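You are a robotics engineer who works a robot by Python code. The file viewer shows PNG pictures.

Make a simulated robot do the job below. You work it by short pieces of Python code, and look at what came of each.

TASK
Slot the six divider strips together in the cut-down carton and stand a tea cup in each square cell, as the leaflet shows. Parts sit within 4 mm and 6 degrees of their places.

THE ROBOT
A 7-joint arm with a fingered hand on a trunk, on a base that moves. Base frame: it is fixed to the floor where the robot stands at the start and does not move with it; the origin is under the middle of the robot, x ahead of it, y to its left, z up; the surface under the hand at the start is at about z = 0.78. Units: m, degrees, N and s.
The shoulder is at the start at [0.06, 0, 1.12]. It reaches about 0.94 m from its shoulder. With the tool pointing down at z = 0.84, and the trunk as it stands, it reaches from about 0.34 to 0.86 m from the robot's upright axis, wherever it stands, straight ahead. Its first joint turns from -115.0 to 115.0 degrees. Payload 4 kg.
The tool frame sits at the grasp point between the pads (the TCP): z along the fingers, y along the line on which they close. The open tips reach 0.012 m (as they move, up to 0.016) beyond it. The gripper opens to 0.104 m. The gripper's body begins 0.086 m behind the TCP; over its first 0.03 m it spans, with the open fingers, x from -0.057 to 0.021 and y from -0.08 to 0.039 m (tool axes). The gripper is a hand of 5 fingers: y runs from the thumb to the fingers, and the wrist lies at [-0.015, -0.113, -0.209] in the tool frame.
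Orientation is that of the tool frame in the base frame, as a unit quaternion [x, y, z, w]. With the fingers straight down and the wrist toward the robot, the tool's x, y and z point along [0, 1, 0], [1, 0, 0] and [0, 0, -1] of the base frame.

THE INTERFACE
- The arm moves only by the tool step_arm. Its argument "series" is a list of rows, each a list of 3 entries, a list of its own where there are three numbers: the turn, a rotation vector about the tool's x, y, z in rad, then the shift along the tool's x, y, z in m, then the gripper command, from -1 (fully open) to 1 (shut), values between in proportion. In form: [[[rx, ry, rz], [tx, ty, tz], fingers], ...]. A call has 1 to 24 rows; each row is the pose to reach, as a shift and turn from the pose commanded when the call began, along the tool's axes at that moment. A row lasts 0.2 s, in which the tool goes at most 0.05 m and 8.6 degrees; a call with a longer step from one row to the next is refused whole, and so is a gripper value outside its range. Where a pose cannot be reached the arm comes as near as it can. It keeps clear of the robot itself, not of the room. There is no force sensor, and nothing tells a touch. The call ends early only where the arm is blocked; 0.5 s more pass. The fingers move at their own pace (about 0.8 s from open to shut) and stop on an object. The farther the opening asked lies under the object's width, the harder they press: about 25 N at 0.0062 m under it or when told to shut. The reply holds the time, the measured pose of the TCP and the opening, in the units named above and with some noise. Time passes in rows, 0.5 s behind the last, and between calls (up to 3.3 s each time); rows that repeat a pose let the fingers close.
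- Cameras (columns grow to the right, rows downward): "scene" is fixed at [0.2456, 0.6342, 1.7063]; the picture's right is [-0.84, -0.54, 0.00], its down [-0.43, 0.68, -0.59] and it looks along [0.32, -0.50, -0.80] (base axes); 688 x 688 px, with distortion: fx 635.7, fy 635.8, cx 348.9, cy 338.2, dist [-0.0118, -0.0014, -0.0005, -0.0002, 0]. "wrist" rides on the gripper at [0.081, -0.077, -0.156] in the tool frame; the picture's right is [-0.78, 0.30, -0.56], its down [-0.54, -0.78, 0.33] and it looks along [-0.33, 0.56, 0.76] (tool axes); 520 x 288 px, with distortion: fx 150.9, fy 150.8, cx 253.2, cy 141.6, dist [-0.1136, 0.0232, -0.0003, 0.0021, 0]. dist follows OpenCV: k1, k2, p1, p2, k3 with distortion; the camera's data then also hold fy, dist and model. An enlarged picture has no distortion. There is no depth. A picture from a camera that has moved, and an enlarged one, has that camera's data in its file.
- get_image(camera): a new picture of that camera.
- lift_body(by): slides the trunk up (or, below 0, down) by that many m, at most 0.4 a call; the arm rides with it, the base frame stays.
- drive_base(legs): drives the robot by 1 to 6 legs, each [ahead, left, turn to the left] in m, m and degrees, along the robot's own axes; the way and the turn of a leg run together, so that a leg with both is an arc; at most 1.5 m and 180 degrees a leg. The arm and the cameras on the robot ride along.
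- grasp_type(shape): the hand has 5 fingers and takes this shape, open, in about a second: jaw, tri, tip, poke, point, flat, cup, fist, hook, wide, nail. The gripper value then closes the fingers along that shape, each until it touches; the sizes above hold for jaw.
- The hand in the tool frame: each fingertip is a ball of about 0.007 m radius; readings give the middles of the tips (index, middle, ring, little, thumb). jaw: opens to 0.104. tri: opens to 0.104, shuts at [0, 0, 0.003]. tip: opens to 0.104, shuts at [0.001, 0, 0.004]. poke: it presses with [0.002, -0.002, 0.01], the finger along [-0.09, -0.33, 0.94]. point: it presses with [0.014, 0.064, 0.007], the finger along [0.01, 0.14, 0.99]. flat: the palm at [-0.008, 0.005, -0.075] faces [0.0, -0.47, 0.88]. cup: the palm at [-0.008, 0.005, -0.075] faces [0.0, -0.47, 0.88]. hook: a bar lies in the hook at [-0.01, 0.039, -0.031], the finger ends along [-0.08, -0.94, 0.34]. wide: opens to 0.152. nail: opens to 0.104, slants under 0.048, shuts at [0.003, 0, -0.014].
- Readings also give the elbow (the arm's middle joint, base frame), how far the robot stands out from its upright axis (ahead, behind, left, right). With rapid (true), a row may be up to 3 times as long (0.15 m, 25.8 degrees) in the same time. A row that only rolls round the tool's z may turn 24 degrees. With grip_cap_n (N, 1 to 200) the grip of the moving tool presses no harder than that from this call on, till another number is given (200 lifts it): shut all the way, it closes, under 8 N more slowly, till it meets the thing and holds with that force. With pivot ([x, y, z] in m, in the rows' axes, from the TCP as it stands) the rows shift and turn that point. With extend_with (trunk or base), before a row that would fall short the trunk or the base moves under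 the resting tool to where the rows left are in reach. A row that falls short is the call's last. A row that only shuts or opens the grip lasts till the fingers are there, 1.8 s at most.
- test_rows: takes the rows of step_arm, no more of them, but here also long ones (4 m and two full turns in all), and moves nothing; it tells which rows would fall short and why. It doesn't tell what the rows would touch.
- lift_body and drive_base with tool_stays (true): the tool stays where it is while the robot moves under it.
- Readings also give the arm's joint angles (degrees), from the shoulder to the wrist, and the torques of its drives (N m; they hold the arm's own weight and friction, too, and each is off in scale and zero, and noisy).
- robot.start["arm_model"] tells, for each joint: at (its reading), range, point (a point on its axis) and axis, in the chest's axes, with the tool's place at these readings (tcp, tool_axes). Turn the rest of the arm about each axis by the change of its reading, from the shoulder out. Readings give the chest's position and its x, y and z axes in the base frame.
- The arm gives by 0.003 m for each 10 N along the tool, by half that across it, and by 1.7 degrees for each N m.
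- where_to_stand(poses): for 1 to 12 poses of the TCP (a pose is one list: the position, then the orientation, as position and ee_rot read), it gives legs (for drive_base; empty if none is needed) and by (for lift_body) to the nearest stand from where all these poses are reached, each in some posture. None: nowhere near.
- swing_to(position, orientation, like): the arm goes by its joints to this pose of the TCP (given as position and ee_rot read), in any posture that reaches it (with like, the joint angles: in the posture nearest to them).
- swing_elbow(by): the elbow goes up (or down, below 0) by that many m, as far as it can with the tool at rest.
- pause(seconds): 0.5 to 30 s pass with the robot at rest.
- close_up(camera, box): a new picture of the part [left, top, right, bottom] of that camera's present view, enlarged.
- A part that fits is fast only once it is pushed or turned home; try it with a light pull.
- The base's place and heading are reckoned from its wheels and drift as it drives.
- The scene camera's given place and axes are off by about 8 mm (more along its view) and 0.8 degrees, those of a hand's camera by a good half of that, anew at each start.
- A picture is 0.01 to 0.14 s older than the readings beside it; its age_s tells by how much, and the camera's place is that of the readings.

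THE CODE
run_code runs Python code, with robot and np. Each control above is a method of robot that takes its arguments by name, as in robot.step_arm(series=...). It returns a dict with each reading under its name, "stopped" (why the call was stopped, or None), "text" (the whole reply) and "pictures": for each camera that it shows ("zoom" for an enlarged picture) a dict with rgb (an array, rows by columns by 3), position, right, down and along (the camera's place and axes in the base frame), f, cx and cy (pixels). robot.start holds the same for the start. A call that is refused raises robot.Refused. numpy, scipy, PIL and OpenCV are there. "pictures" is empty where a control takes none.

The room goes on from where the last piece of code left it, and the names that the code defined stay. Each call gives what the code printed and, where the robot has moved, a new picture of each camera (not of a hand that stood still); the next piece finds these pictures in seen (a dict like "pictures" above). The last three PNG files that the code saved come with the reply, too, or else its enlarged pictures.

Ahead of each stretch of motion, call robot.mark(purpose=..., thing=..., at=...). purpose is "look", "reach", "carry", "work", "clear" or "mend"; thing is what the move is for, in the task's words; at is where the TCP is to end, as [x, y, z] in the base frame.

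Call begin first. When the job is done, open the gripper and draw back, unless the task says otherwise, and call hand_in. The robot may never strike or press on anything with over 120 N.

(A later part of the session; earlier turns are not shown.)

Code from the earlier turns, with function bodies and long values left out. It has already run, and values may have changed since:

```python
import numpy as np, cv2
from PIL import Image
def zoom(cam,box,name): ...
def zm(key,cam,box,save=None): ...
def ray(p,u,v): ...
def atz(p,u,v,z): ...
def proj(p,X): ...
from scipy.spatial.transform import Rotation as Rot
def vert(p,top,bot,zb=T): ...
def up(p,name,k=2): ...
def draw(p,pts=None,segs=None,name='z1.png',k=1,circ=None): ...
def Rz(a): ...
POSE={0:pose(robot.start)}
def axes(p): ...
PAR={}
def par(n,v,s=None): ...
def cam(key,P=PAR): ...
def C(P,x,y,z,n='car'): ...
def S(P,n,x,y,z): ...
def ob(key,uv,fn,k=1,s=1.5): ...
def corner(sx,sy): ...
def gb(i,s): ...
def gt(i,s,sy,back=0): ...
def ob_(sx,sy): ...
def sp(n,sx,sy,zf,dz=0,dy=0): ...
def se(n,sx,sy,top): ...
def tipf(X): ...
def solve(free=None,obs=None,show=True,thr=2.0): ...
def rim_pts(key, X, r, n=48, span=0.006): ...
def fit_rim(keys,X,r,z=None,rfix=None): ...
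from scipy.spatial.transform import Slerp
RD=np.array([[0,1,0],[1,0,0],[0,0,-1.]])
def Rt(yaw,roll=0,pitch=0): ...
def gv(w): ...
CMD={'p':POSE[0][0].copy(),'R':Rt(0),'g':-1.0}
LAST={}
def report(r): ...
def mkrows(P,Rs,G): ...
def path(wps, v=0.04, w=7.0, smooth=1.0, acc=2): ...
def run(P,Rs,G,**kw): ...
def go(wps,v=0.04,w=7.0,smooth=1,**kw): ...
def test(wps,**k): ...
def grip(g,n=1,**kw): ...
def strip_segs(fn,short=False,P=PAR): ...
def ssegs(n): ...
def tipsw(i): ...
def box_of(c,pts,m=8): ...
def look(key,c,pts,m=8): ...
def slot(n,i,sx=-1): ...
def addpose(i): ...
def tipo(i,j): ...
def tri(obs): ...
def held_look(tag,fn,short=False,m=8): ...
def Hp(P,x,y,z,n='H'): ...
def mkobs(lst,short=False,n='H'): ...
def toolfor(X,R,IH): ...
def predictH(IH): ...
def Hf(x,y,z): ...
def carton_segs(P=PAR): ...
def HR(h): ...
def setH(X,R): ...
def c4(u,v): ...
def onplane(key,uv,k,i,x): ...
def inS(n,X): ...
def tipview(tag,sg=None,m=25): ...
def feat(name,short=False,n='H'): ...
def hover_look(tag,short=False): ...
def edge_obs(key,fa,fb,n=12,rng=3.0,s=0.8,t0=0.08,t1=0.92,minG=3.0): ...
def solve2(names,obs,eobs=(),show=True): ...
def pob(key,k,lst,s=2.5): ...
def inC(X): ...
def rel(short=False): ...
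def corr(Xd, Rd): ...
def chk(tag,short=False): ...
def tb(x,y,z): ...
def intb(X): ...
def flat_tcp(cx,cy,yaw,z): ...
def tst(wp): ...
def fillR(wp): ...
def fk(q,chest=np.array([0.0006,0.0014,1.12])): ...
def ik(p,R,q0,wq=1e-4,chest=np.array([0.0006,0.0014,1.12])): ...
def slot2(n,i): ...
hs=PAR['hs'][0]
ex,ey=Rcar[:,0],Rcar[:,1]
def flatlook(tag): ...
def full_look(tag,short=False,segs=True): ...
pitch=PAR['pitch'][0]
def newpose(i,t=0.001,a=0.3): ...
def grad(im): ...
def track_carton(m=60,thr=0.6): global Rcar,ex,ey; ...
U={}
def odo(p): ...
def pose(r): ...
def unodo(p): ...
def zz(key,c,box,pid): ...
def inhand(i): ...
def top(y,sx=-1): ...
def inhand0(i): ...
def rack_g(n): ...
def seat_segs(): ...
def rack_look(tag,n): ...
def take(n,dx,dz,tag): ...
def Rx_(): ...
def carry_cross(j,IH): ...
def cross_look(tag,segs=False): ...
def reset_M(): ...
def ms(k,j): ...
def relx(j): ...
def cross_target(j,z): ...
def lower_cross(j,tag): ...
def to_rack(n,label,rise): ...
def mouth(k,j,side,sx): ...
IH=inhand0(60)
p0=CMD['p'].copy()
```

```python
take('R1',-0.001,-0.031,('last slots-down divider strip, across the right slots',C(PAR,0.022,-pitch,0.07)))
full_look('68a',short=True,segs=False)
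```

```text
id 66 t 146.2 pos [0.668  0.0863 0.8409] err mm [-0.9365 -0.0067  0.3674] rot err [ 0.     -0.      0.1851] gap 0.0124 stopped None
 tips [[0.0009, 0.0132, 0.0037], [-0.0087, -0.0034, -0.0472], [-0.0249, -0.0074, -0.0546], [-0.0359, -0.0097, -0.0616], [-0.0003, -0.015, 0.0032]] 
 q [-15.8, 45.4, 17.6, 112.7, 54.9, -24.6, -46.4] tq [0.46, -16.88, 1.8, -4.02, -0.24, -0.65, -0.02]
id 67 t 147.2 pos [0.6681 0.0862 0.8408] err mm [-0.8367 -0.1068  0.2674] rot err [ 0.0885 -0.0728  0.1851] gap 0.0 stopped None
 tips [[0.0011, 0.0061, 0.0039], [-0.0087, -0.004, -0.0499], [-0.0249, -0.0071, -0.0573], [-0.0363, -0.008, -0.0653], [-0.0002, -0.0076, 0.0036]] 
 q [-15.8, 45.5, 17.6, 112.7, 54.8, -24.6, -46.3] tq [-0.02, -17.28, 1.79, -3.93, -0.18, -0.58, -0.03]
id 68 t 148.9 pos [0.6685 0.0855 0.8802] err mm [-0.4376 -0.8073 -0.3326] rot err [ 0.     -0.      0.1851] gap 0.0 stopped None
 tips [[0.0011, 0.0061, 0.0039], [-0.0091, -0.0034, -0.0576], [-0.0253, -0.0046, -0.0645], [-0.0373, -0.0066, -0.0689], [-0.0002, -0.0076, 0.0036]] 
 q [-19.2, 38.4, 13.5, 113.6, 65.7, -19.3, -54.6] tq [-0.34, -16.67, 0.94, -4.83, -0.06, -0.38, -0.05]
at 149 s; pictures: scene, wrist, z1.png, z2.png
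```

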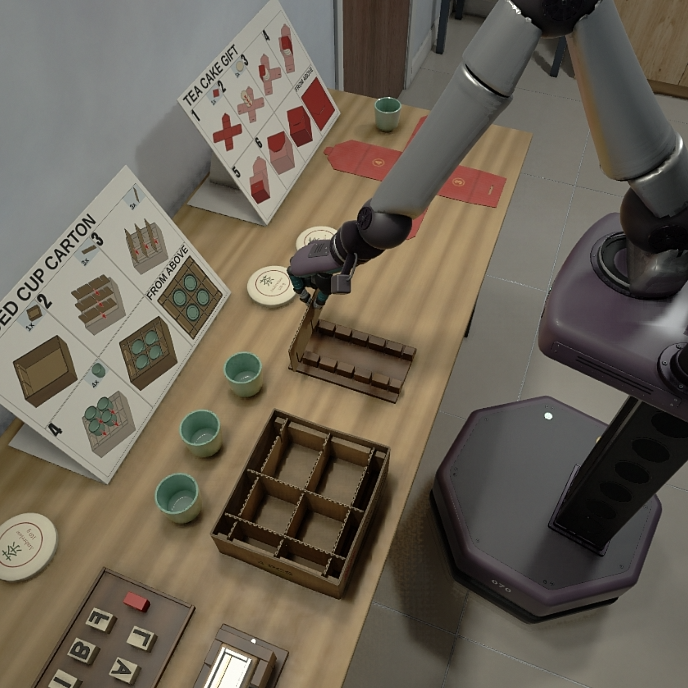

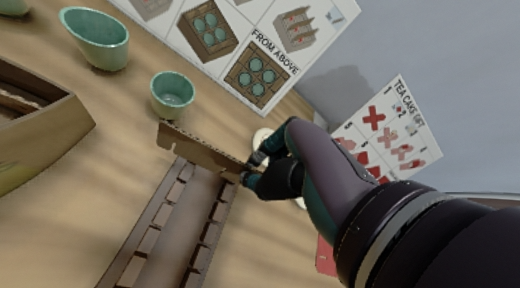

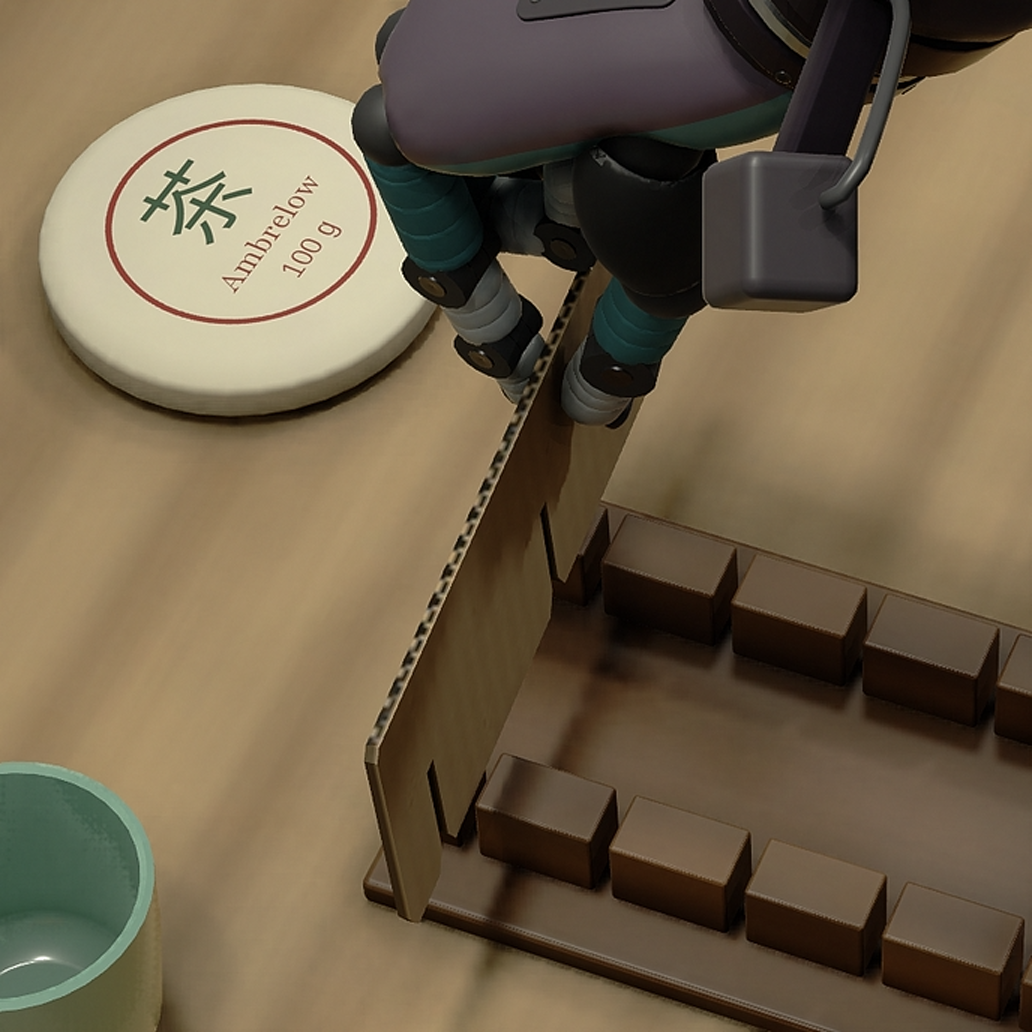

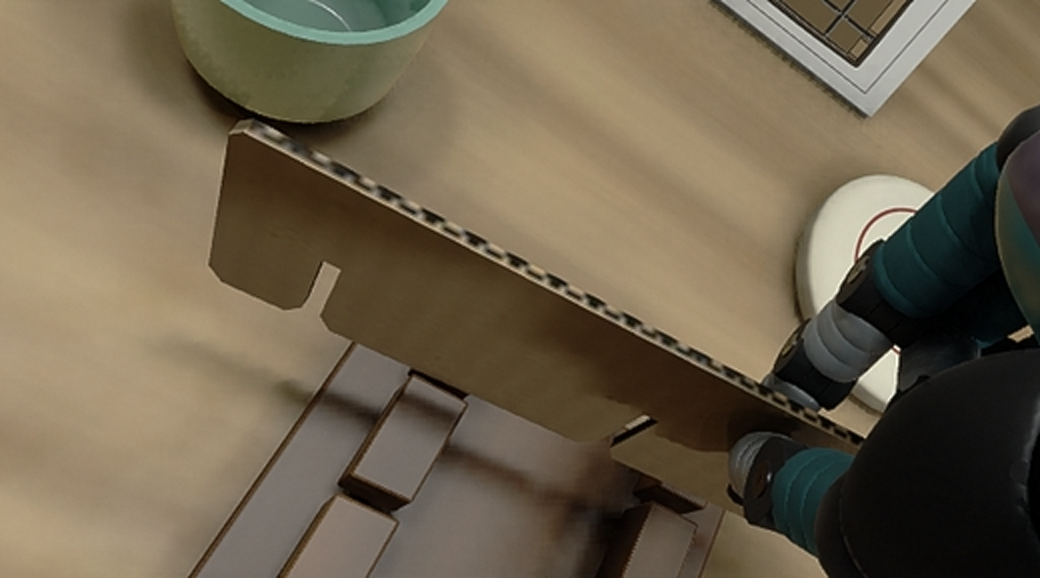

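```python
o=mkobs([('w68a',2,{'s+1':(332,265),'s0':(650,417),'e+':(229,135),'t+':(244,131),'c+':(209,264),'b+':(221,281)}),('s68a',1.5,{'e+':(376,766),'e+f':(365,762),'b+':(420,922),'s+1':(430,764),'s0':(543,507)})],short=True)
solve2(['H'],o);print(np.degrees(PAR['H'][3:]))
IH=inhand0(68); print(IH[0],np.degrees(Rot.from_matrix(RD@IH[1]).as_rotvec()))
def carry_cross(j,IH):
    pc,Rc=toolfor(C(PAR,0.003,j*pitch+0.0012,PAR['cdim'][2]+0.006),Rz(PAR['car'][2]+np.pi/2-np.radians(0.9)),IH)
    p0=CMD['p'].copy();sl=Slerp([0,1],Rot.from_matrix([CMD['R'],Rc]))
    mid=p0*0.25+pc*0.75;mid[2]=0.94
    wp=[(np.r_[p0[:2]+[-0.008,0.004],0.92],None,None,0.022),(np.r_[p0[:2]*0.85+pc[:2]*0.15,0.938],sl(0.1).as_matrix(),None),(mid,sl(0.85).as_matrix(),None),(pc+[0,0,0.018],Rc,None),(pc,Rc,None,0.012)]
    return go(wp,v=0.035,w=7)
r=carry_cross(-1,IH)
predictH(IH);cross_look('69')
look('w69b','wrist',[C(PAR,-0.09,-0.105,0.075),C(PAR,0.09,-0.105,0.075),C(PAR,-0.08,-0.07,0.03),C(PAR,0.08,-0.07,0.03)],6);draw(cam('w69b'),name='z3.png',k=2)
```

```text
H [ 0.6612  0.106   0.8282  0.2615 -0.0119  0.0449] +- [0.0005 0.0003 0.0006 0.0053 0.0056 0.0068]
rms pts 0.5313202303100746 edges 0 0
[14.9808 -0.6823  2.5709]
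[ 0.0215 -0.0031  0.052 ] [-0.763   2.5485  3.5951]
id 69 t 153.1 pos [0.5363 0.2991 0.9187] err mm [-0.7216 -0.4076  1.6171] rot err [0.0333 0.3753 0.0499] gap 0.0 stopped None
 tips [[0.0011, 0.0061, 0.0039], [-0.0091, -0.0034, -0.0576], [-0.0253, -0.0046, -0.0645], [-0.0373, -0.0066, -0.0689], [-0.0002, -0.0076, 0.0036]] 
 q [-34.1, 42.6, 12.9, 95.8, 53.7, 29.8, -99.8] tq [0.29, -18.24, 2.17, -5.5, 0.63, 0.17, -0.05]
at 153 s; pictures: scene, wrist, z1.png, z2.png, z3.png
```

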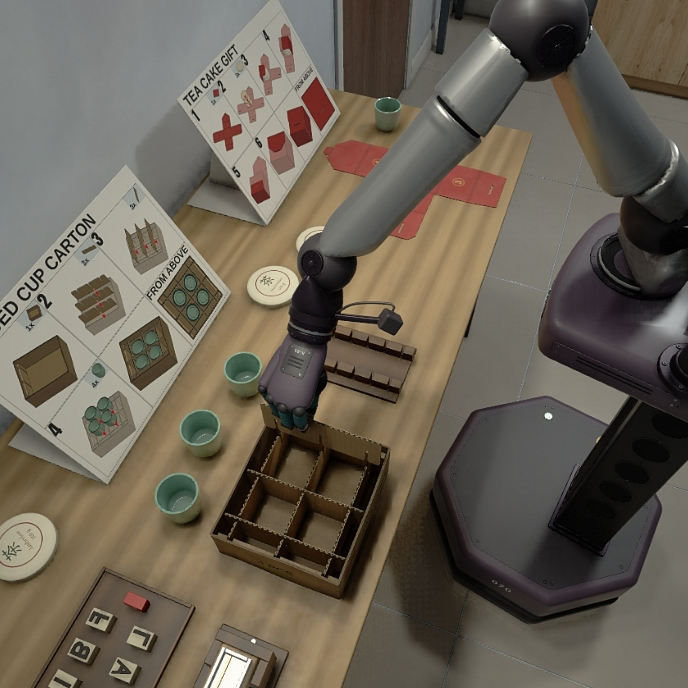

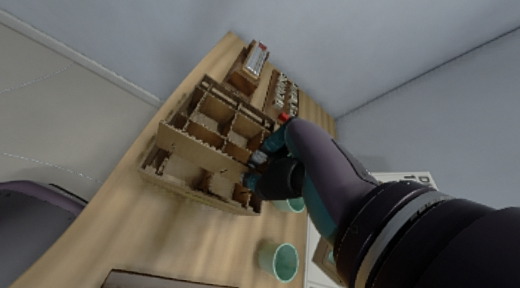

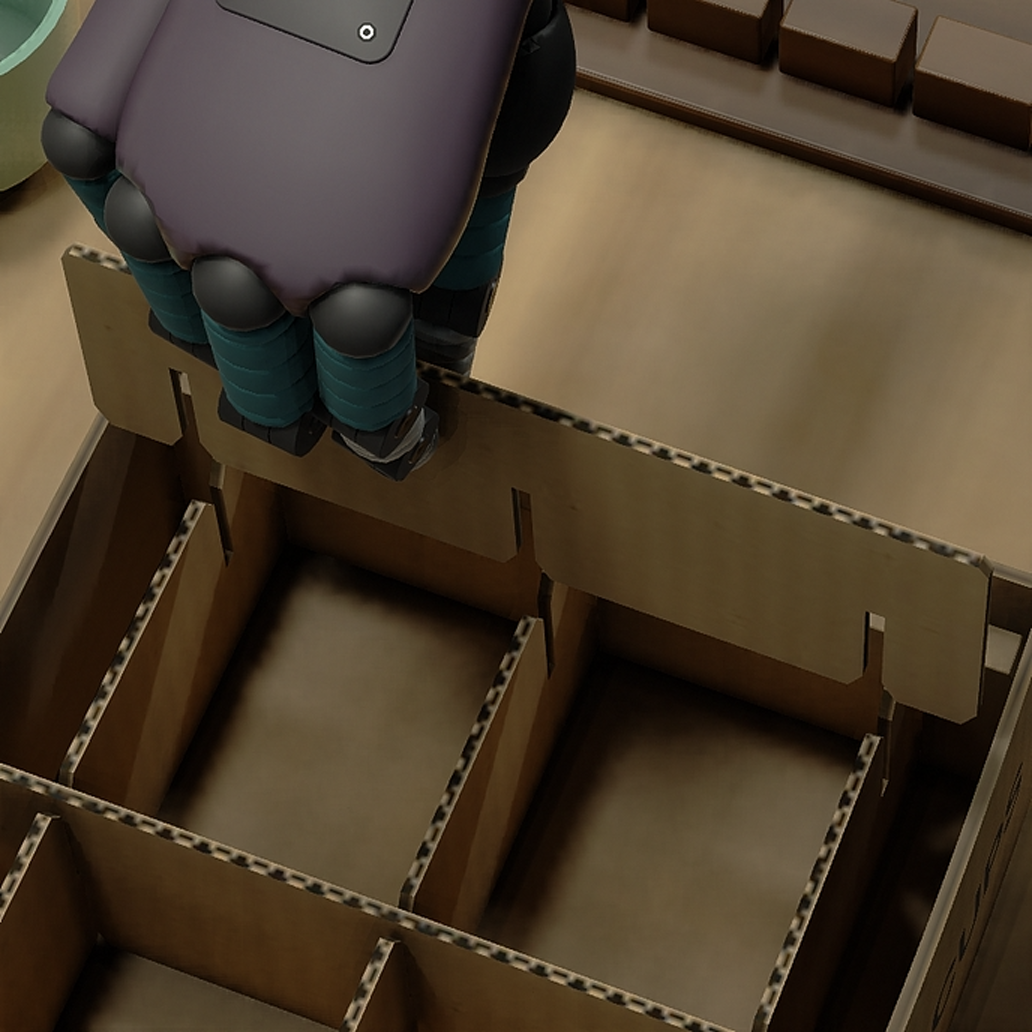

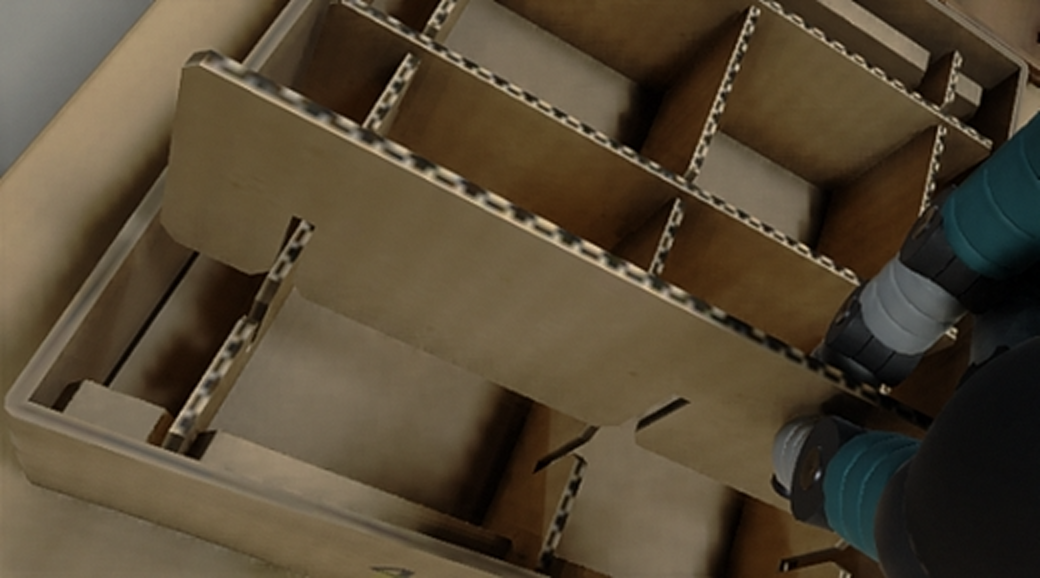

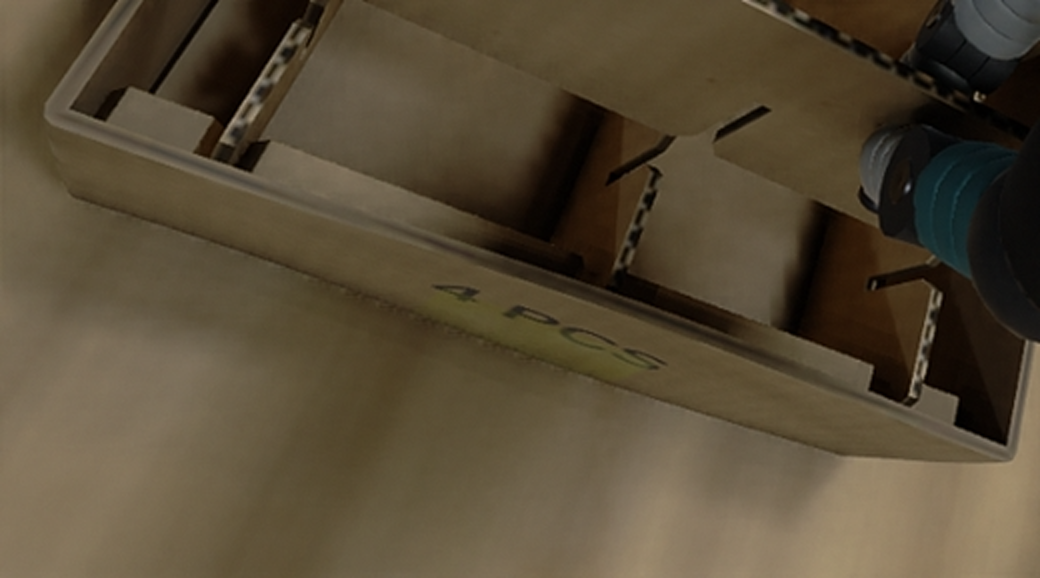

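```python
reset_M();newpose(69,0.002,0.4)
oc=pob('w69a',2,[((536,470),ms(0,-1)),((781,567),ms(1,-1)),((1023,67),corner(1,1))],3)+pob('w69b',2,[((608,183),ms(0,-1)),((869,286),ms(1,-1)),((70,106),corner(-1,-1)),((1007,445),corner(1,-1)),((270,141),gt(-1,1,-1)),((215,118),gt(-1,-1,-1)),((874,366),gt(1,-1,-1))],3)
oc+=pob('s69a',1.5,[((229,560),ms(1,-1)),((550,676),ms(0,-1)),((884,789),ms(-1,-1))],3)
o=mkobs([('w69a',2,{'s+1':(304,221),'s0':(683,399),'e+':(184,70),'t+':(200,65),'c+':(160,217),'b+':(172,237)}),('s69a',1.5,{'s+1f':(876,613),'s0f':(521,490),'s-1f':(178,371),'b+f':(961,724),'c+f':(977,715),'b-f':(111,423),'c-f':(93,401),'e-f':(62,262,4)})],short=True)
solve2(['H','dp69','MA','M0','MB'],o+oc,show=True);relx(-1)
draw(cam('s69a'),segs=strip_segs(Hf,True),name='z1.png',k=1.5)
```

```text
H [ 0.5131  0.2942  0.8666  1.7669  0.0014 -0.0053] +- [0.0003 0.0004 0.0007 0.0036 0.0064 0.009 ]
dp69 [-0.0012  0.0007 -0.0005 -0.001  -0.0039  0.0027] +- [0.0004 0.0004 0.0007 0.0048 0.0053 0.0028]
MA [ 0.5677  0.3777  0.787   0.2051 -0.      0.0025] +- [0.0006 0.0004 0.0009 0.0048 0.002  0.0138]
M0 [0.4982 0.3633 0.786  0.2051 0.0002 0.0025] +- [0.0005 0.0004 0.0009 0.0048 0.002  0.0137]
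MB [ 0.4283  0.3489  0.7867  0.2043  0.     -0.0007] +- [0.0006 0.0006 0.001  0.0047 0.002  0.0135]
rms pts 0.7960667937340357 edges 0 0
  crossing k -1 offset x',y',z mm [ 0.9  1.  14.3]
  crossing k 0 offset x',y',z mm [ 0.4  0.4 15. ]
  crossing k 1 offset x',y',z mm [ 0.4 -0.2 13.9]
  centre [  0.8 -71.1  85.4] angles [-0.4814  0.078  -0.3026]
at 153 s; pictures: z1.png
```

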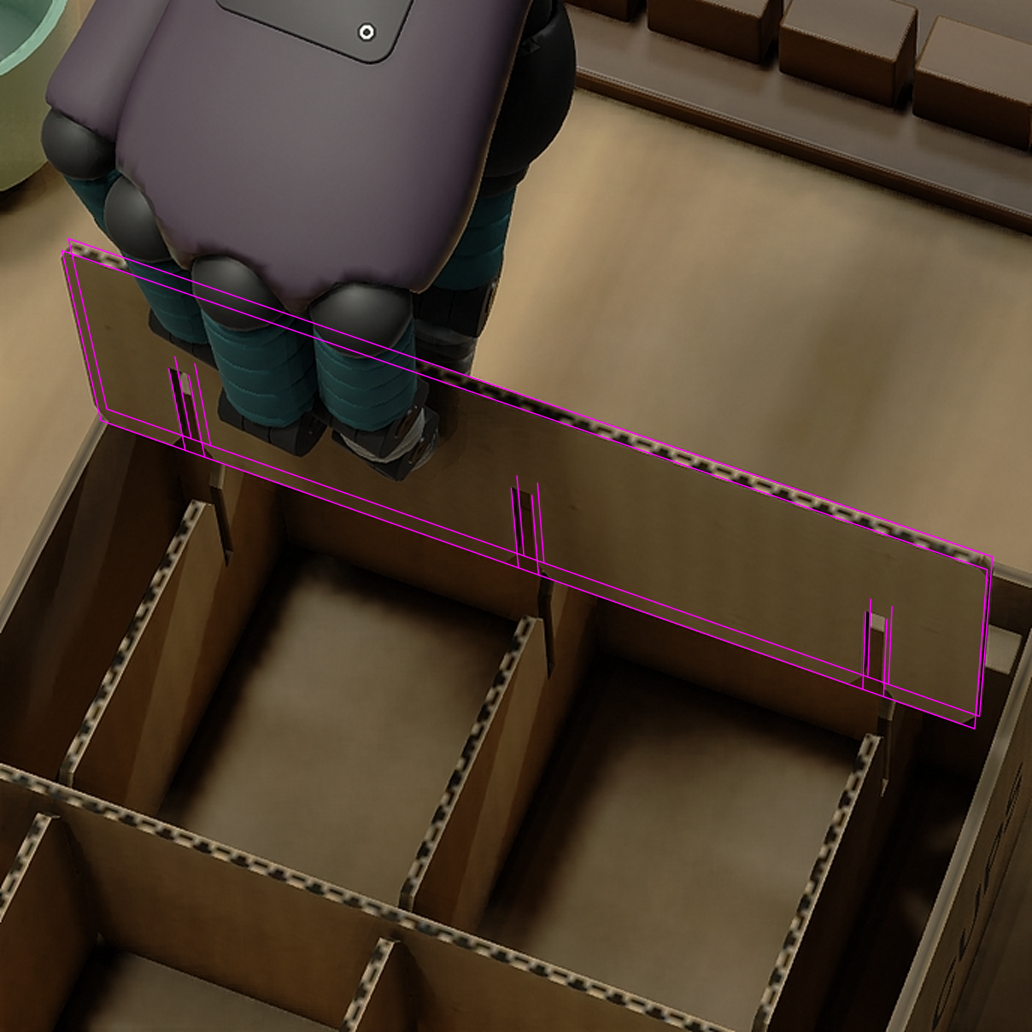

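```python
IH=inhand0(69)
p1,R1=corr(cross_target(-1,0.080)+ex*0.0003,Rx_());p2,_=corr(cross_target(-1,0.040)+ex*0.0003,Rx_())
r=go([(p1,R1,None,0.004),(p2,R1,None,0.008)])
predictH(IH);relx(-1);track_carton(thr=0.75);cross_look('70',True)
```

```text
id 70 t 155.3 pos [0.5346 0.2998 0.8714] err mm [-2.0134  0.3031 -0.342 ] rot err [ 0.0137 -0.0899  0.0241] gap 0.0 stopped None
 tips [[0.0011, 0.0061, 0.0039], [-0.0091, -0.0034, -0.0576], [-0.0253, -0.0046, -0.0645], [-0.0373, -0.0066, -0.0689], [0.0002, -0.0068, 0.0028]] 
 q [-32.7, 48.5, 15.3, 95.5, 57.1, 25.4, -107.1] tq [0.29, -18.94, 2.42, -4.87, 0.46, 0.33, -0.03]
  crossing k -1 offset x',y',z mm [ -0.1   0.9 -33.8]
  crossing k 0 offset x',y',z mm [ -0.6   0.9 -32.5]
  crossing k 1 offset x',y',z mm [ -0.6   0.8 -33. ]
  centre [ -0.2 -70.6  37.9] angles [-0.0237 -0.4527  0.1103]
cA [-7.2 10.6] 0.43 | cB [ 16.7 -13. ] 0.97 | cC [23.9 -7. ] 0.98 | cC [24.  -9.7] 0.96 | cD [ 26.6 -14.2] 0.96 | cD [ 24.1 -10.8] 0.78 | 
carton shift from start mm/deg [-2.783  -3.2242] 0.33827303062280945 5
at 155 s; pictures: scene, wrist, z1.png, z2.png
```

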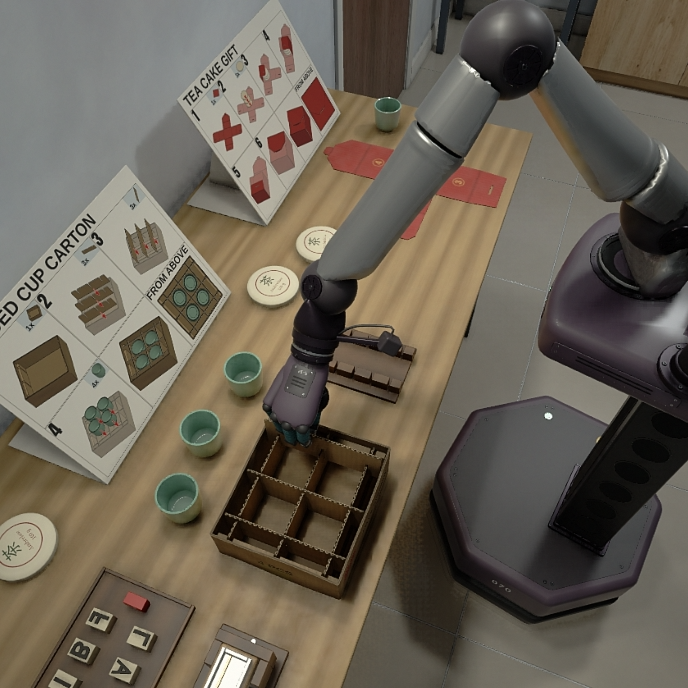

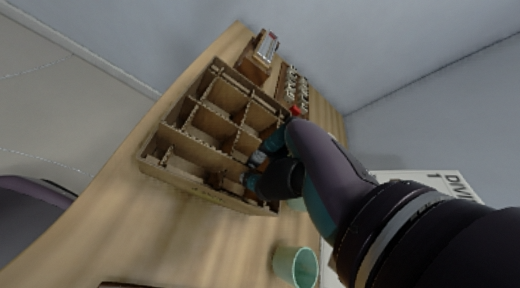

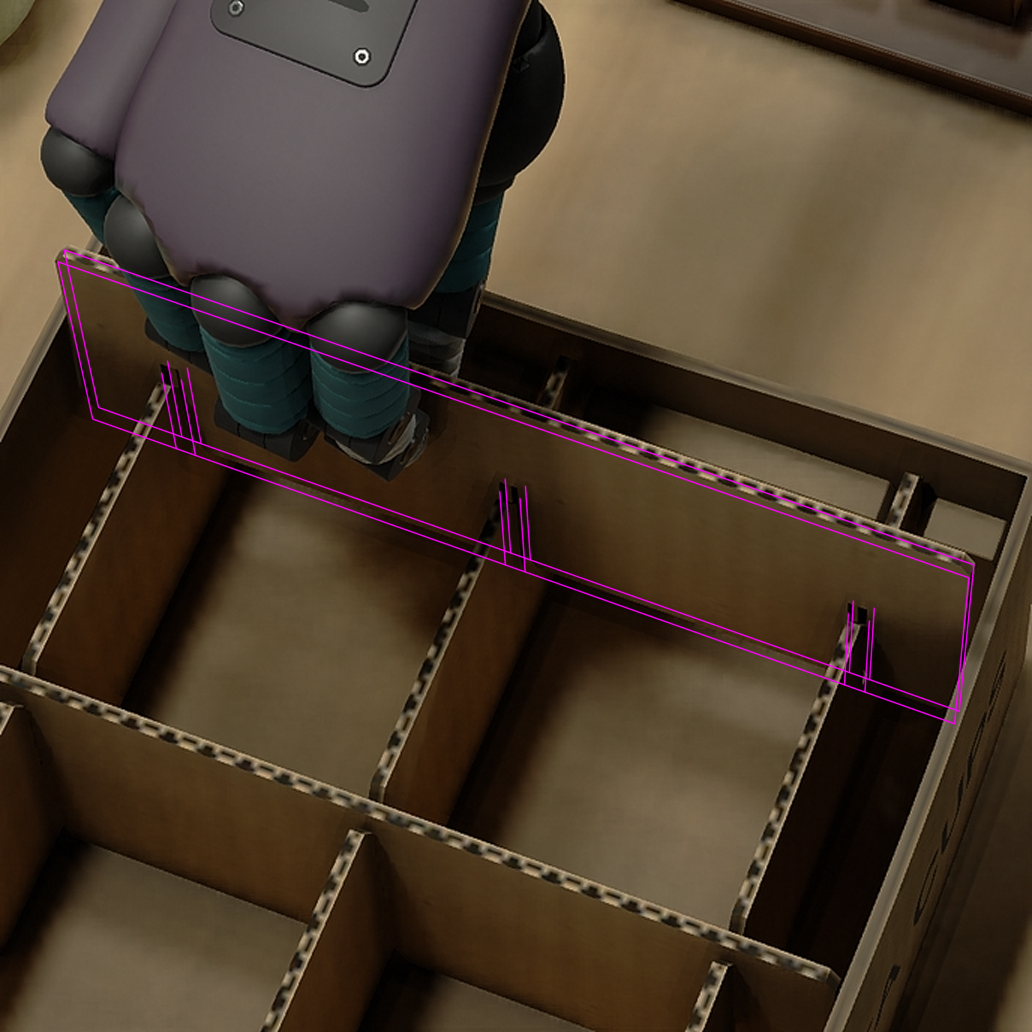

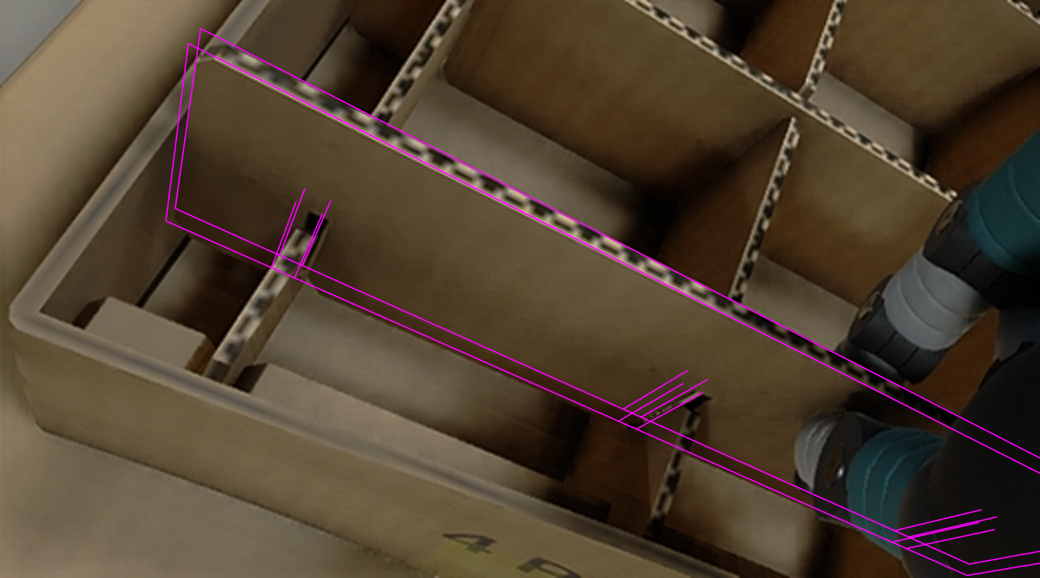

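```python
p0=CMD['p'].copy()
pe=p0+[0,0,-0.018]
robot.mark(purpose='carry',thing='last slots-down divider strip',at=pe.tolist())
r=go([(pe,None,None)],v=0.006)
p=look('s1','scene',[C(PAR,x,y,z) for x in(-.11,.11) for y in (-.12,.12) for z in (0,0.11)])
Image.fromarray(p['rgb']).save('z1.png')
print(inC(tipsw(LAST['id'])[0]),inC(tipsw(LAST['id'])[4]))
```

```text
id 71 t 156.9 pos [0.5348 0.2992 0.854 ] err mm [-1.8142 -0.2971  0.258 ] rot err [ 0.0137 -0.0899  0.0241] gap 0.0 stopped None
 tips [[0.0011, 0.0061, 0.0039], [-0.0091, -0.0034, -0.0576], [-0.0253, -0.0046, -0.0645], [-0.0373, -0.0066, -0.0689], [0.0002, -0.0068, 0.0028]] 
 q [-31.5, 51.2, 16.9, 95.0, 57.9, 23.5, -109.7] tq [0.49, -19.17, 3.16, -4.72, 0.52, 0.31, -0.06]
[ 0.0224 -0.0644  0.0692] [ 0.0224 -0.0773  0.0697]
at 157 s; pictures: scene, wrist, z1.png
```

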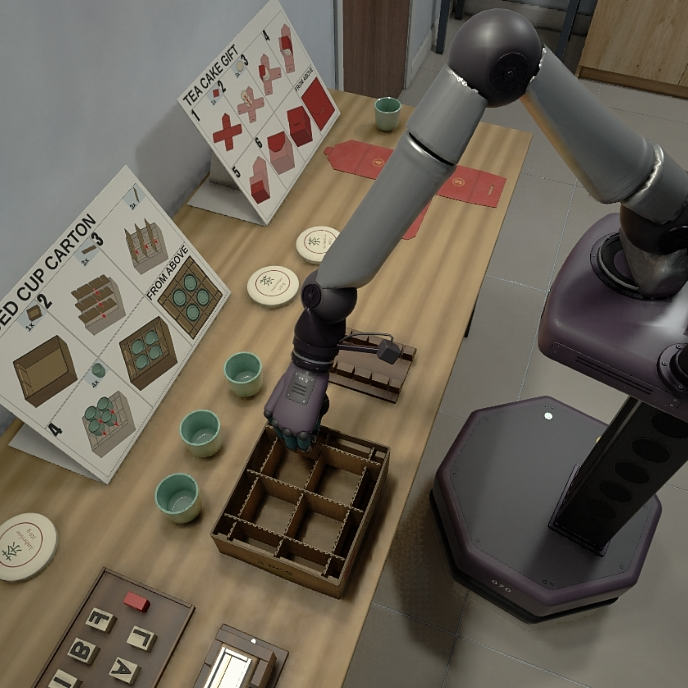

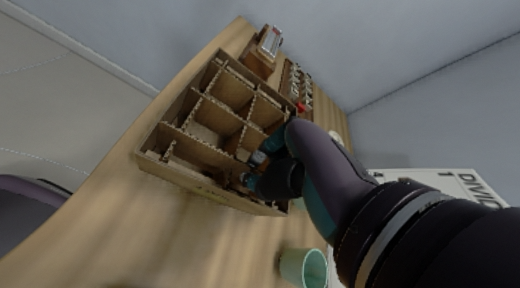

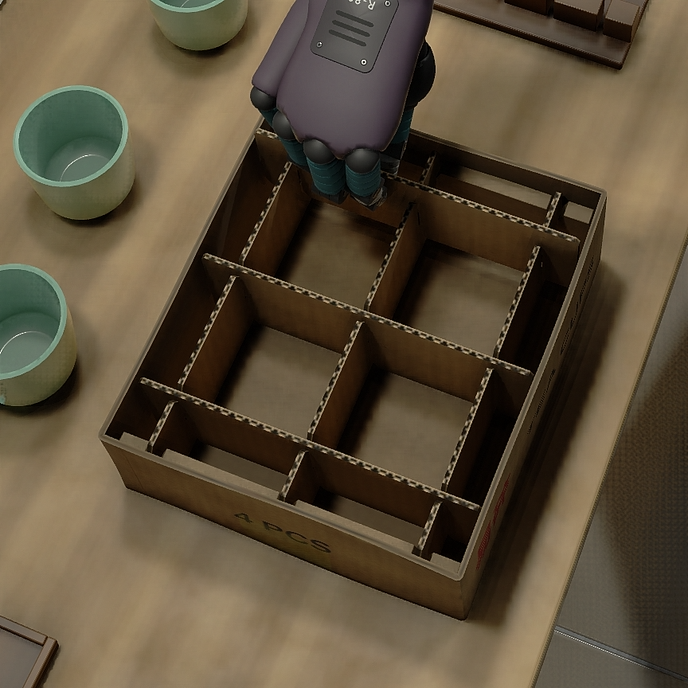

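```python
p0=CMD['p'].copy()
robot.mark(purpose='clear',thing='last slots-down divider strip',at=(p0+[0,0,.045]).tolist())
r=run([p0,p0+[0,0,.001],p0+[0,0,.004]+ey*.001,p0+[0,0,.012]+ey*.002,p0+[0,0,.028]+ey*.003,p0+[0,0,.045]+ey*.003],[CMD['R']]*6,[gv(0.009)]*6)
p=look('s1','scene',[C(PAR,x,y,z) for x in(-.11,.11) for y in (-.12,.12) for z in (0,0.11)])
Image.fromarray(p['rgb']).save('z1.png')
p=look('s2','scene',[C(PAR,x,y,z) for x in(-.10,.0) for y in (-.11,-.03) for z in (0.04,0.09)])
Image.fromarray(p['rgb']).save('z2.png')
track_carton(thr=0.75)
```

```text
id 72 t 159.3 pos [0.5348 0.302  0.8971] err mm [-1.2017 -0.4347 -1.642 ] rot err [ 0.0137 -0.0899  0.0241] gap 0.0096 stopped None
 tips [[0.0013, 0.0124, 0.0039], [-0.0094, -0.0039, -0.0467], [-0.0254, -0.0069, -0.0553], [-0.036, -0.0074, -0.0616], [-0.0004, -0.0119, 0.0031]] 
 q [-35.0, 45.0, 12.6, 95.4, 55.7, 28.3, -103.0] tq [-0.28, -19.58, 1.5, -5.84, 0.56, 0.34, 0.01]
cA [53.4 27.2] 0.45 | cB [ 16.3 -13. ] 0.97 | cC [23.6 -7. ] 0.96 | cC [23.9 -9.7] 0.96 | cD [ 26.3 -14. ] 0.97 | cD [ 23.9 -11.4] 0.72 | 
carton shift from start mm/deg [-2.7115 -3.2202] 0.351261147534365 4
at 159 s; pictures: scene, wrist, z1.png, z2.png
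```

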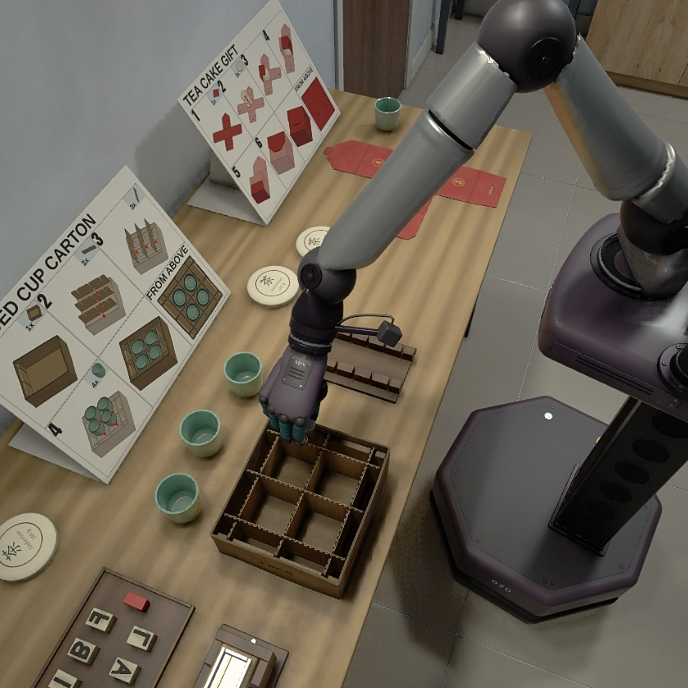

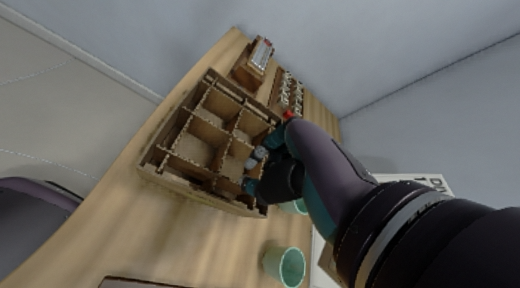

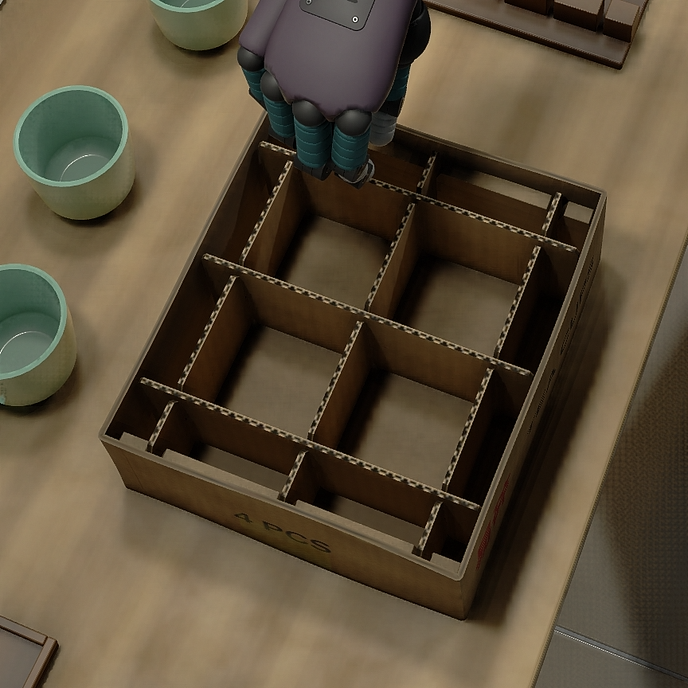

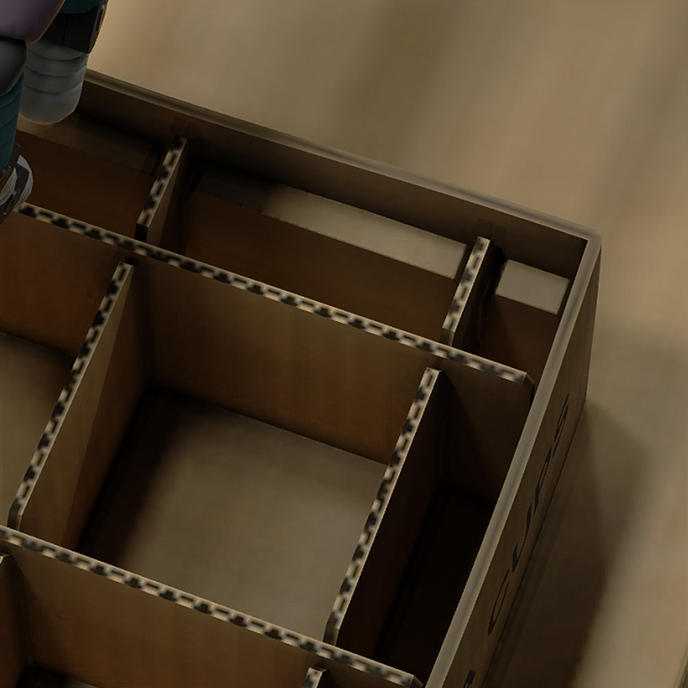

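```python
def grid_segs(z=None):
    z=PAR['fz'][0]+hs if z is None else z
    S=[]
    for i in(-1,0,1):
        S.append((C(PAR,i*pitch,-0.1,z),C(PAR,i*pitch,0.1,z)))
        S.append((C(PAR,-0.09,i*pitch,z),C(PAR,0.09,i*pitch,z)))
    return S
draw(cam('s1'),segs=grid_segs(),name='z1.png',k=2)
print(U)
def ring(X,r,n=24):
    th=np.linspace(0,2*np.pi,n+1);Q=X+r*np.c_[np.cos(th),np.sin(th),0*th]
    return [(Q[i],Q[i+1]) for i in range(n)]
for i in(1,2,3):
    X=np.r_[U[i][:2],0.8416]
    look('u%d'%i,'scene',[X+[a,b,c] for a in(-.04,.04) for b in(-.04,.04) for c in(0,-0.06)])
    print(i,fit_rim(['u%d'%i],X,0.0285,z=0.8416))
X=np.r_[U[1][:2],0.8416]
draw(cam('u1'),segs=ring(X,0.0285)+ring(X,0.0313)+ring(X-[0,0,.045],0.0313),name='z2.png')
```

```text
{1: array([0.71  , 0.2373, 0.8416]), 2: array([0.6975, 0.361 , 0.8417]), 3: array([0.6556, 0.4619, 0.8416]), 4: array([ 0.878 , -0.524 ,  0.8416])}
1 (array([0.7101, 0.2372, 0.8416]), np.float64(0.02845906240621403), np.float64(0.026329835693058443))
2 (array([0.6975, 0.361 , 0.8416]), np.float64(0.028491797530900472), np.float64(0.03011629010136151))
3 (array([0.6558, 0.4619, 0.8416]), np.float64(0.028470799637084977), np.float64(0.02216313655256999))
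at 159 s; pictures: z1.png, z2.png
```

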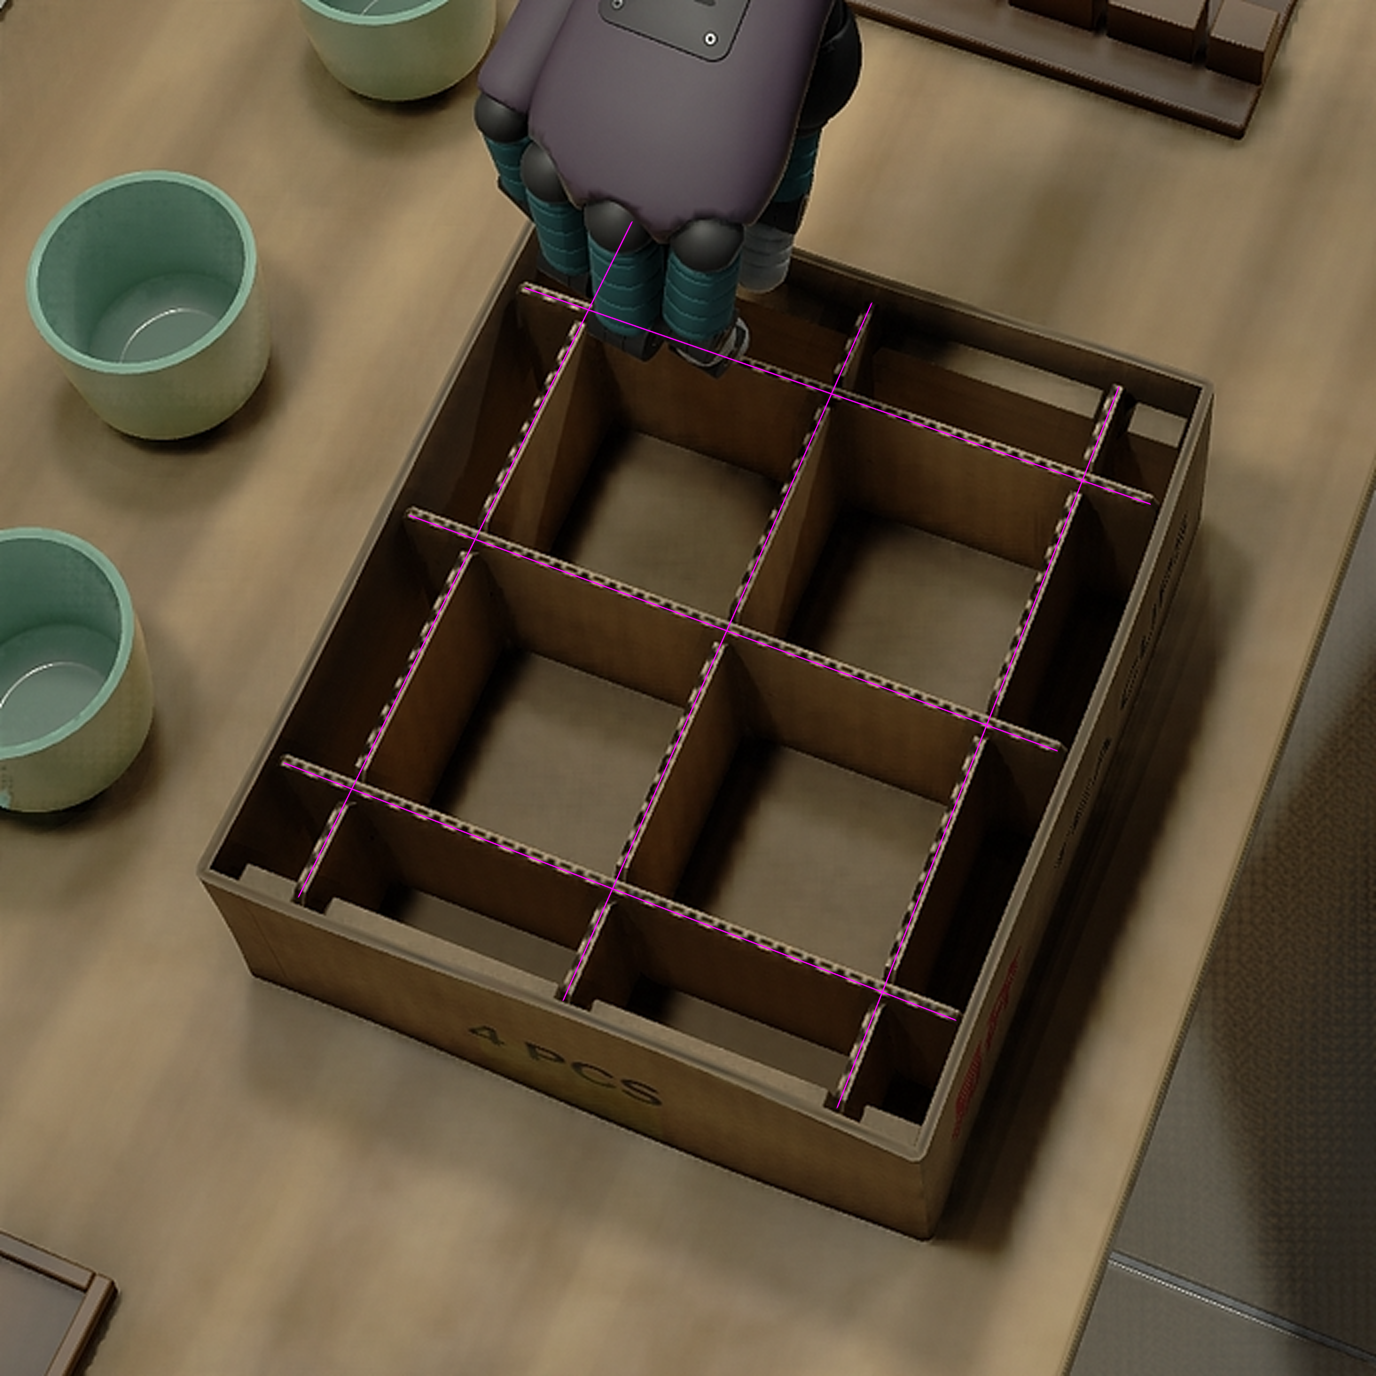

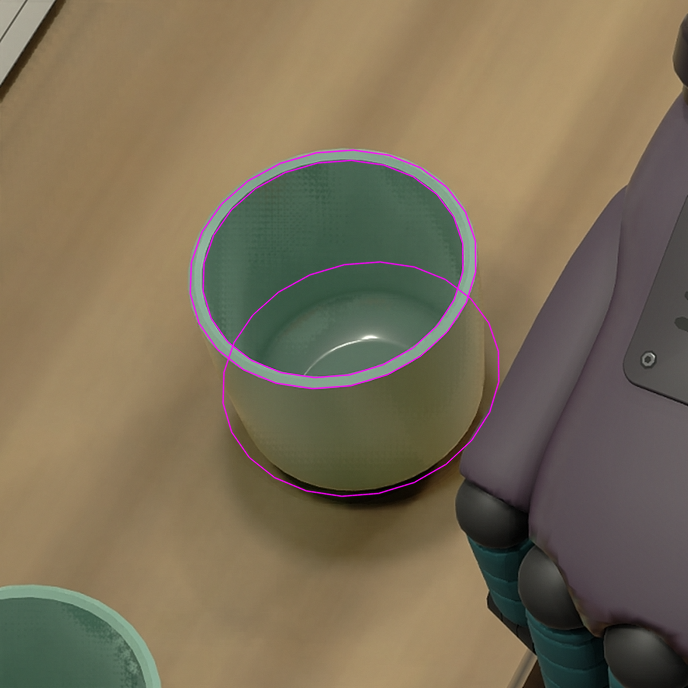

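```python
YD=np.degrees(PAR['car'][2])+45
RC=Rt(np.radians(YD)); print(RC)
g1=np.r_[U[1][:2],0.8416-0.005+0.0035]
w=[(g1+[0,0,0.055]+(CMD['p']-g1)*[.15,.15,0],RC,gv(0.085)),(g1+[0,0,0.03],None,None,0.025),(g1,None,None,0.015)]
print(test(w))
```

```text
[[-0.836   0.5487  0.    ]
 [ 0.5487  0.836   0.    ]
 [ 0.      0.     -1.    ]]
every row is in reach
fingertips at the last pose, as now bent (base frame): [[0.711, 0.252, 0.836], [0.711, 0.233, 0.887], [0.722, 0.222, 0.895], [0.731, 0.215, 0.902], [0.699, 0.231, 0.837]]
at 159 s; pictures: scene, wrist
```

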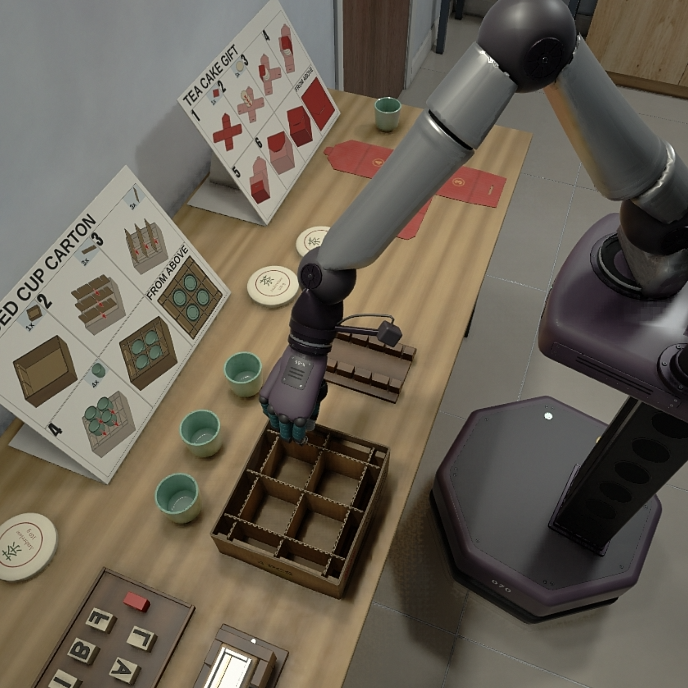

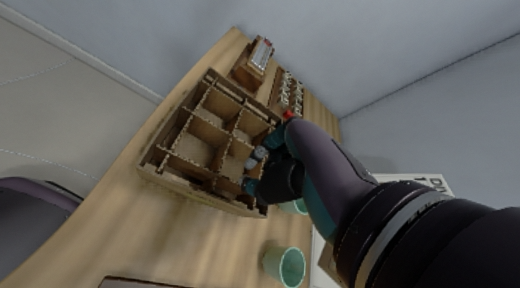

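```python
robot.mark(purpose='reach',thing='first tea cup',at=g1.tolist())
r=go(w)
def cuplook(X,tag,k=1):
    pts=[X+[a,b,c] for a in(-.055,.055) for b in(-.055,.055) for c in(0.02,-0.06)]
    look(tag+'s','scene',pts);look(tag+'w','wrist',pts)
    tw=tipsw(LAST['id'])
    for c,n in(('s','z1.png'),('w','z2.png')):
        draw(cam(tag+c),segs=ring(X,0.0285),circ=[(tw[0],.007),(tw[4],.007)],name=n,k=k)
cuplook(U[1],'c1')
p,R=POSE[LAST['id']];print('cup in tool',R.T@(U[1]-p))
```

```text
id 73 t 162.0 pos [0.7087 0.2383 0.8407] err mm [-1.2182  0.9716  0.6   ] rot err [-0.3292  0.0986  0.0998] gap 0.087 stopped None
 tips [[0.0, 0.05, 0.0042], [-0.0085, -0.003, -0.0469], [-0.0254, -0.0069, -0.0553], [-0.036, -0.0074, -0.0616], [-0.0002, -0.0497, 0.0035]] 
 q [-31.1, 55.1, 3.1, 84.9, 64.0, 13.4, -84.7] tq [0.33, -21.1, 1.21, -5.99, 0.36, -0.12, -0.05]
cup in tool [-0.0016 -0.0002 -0.0009]
at 162 s; pictures: scene, wrist, z1.png, z2.png
```

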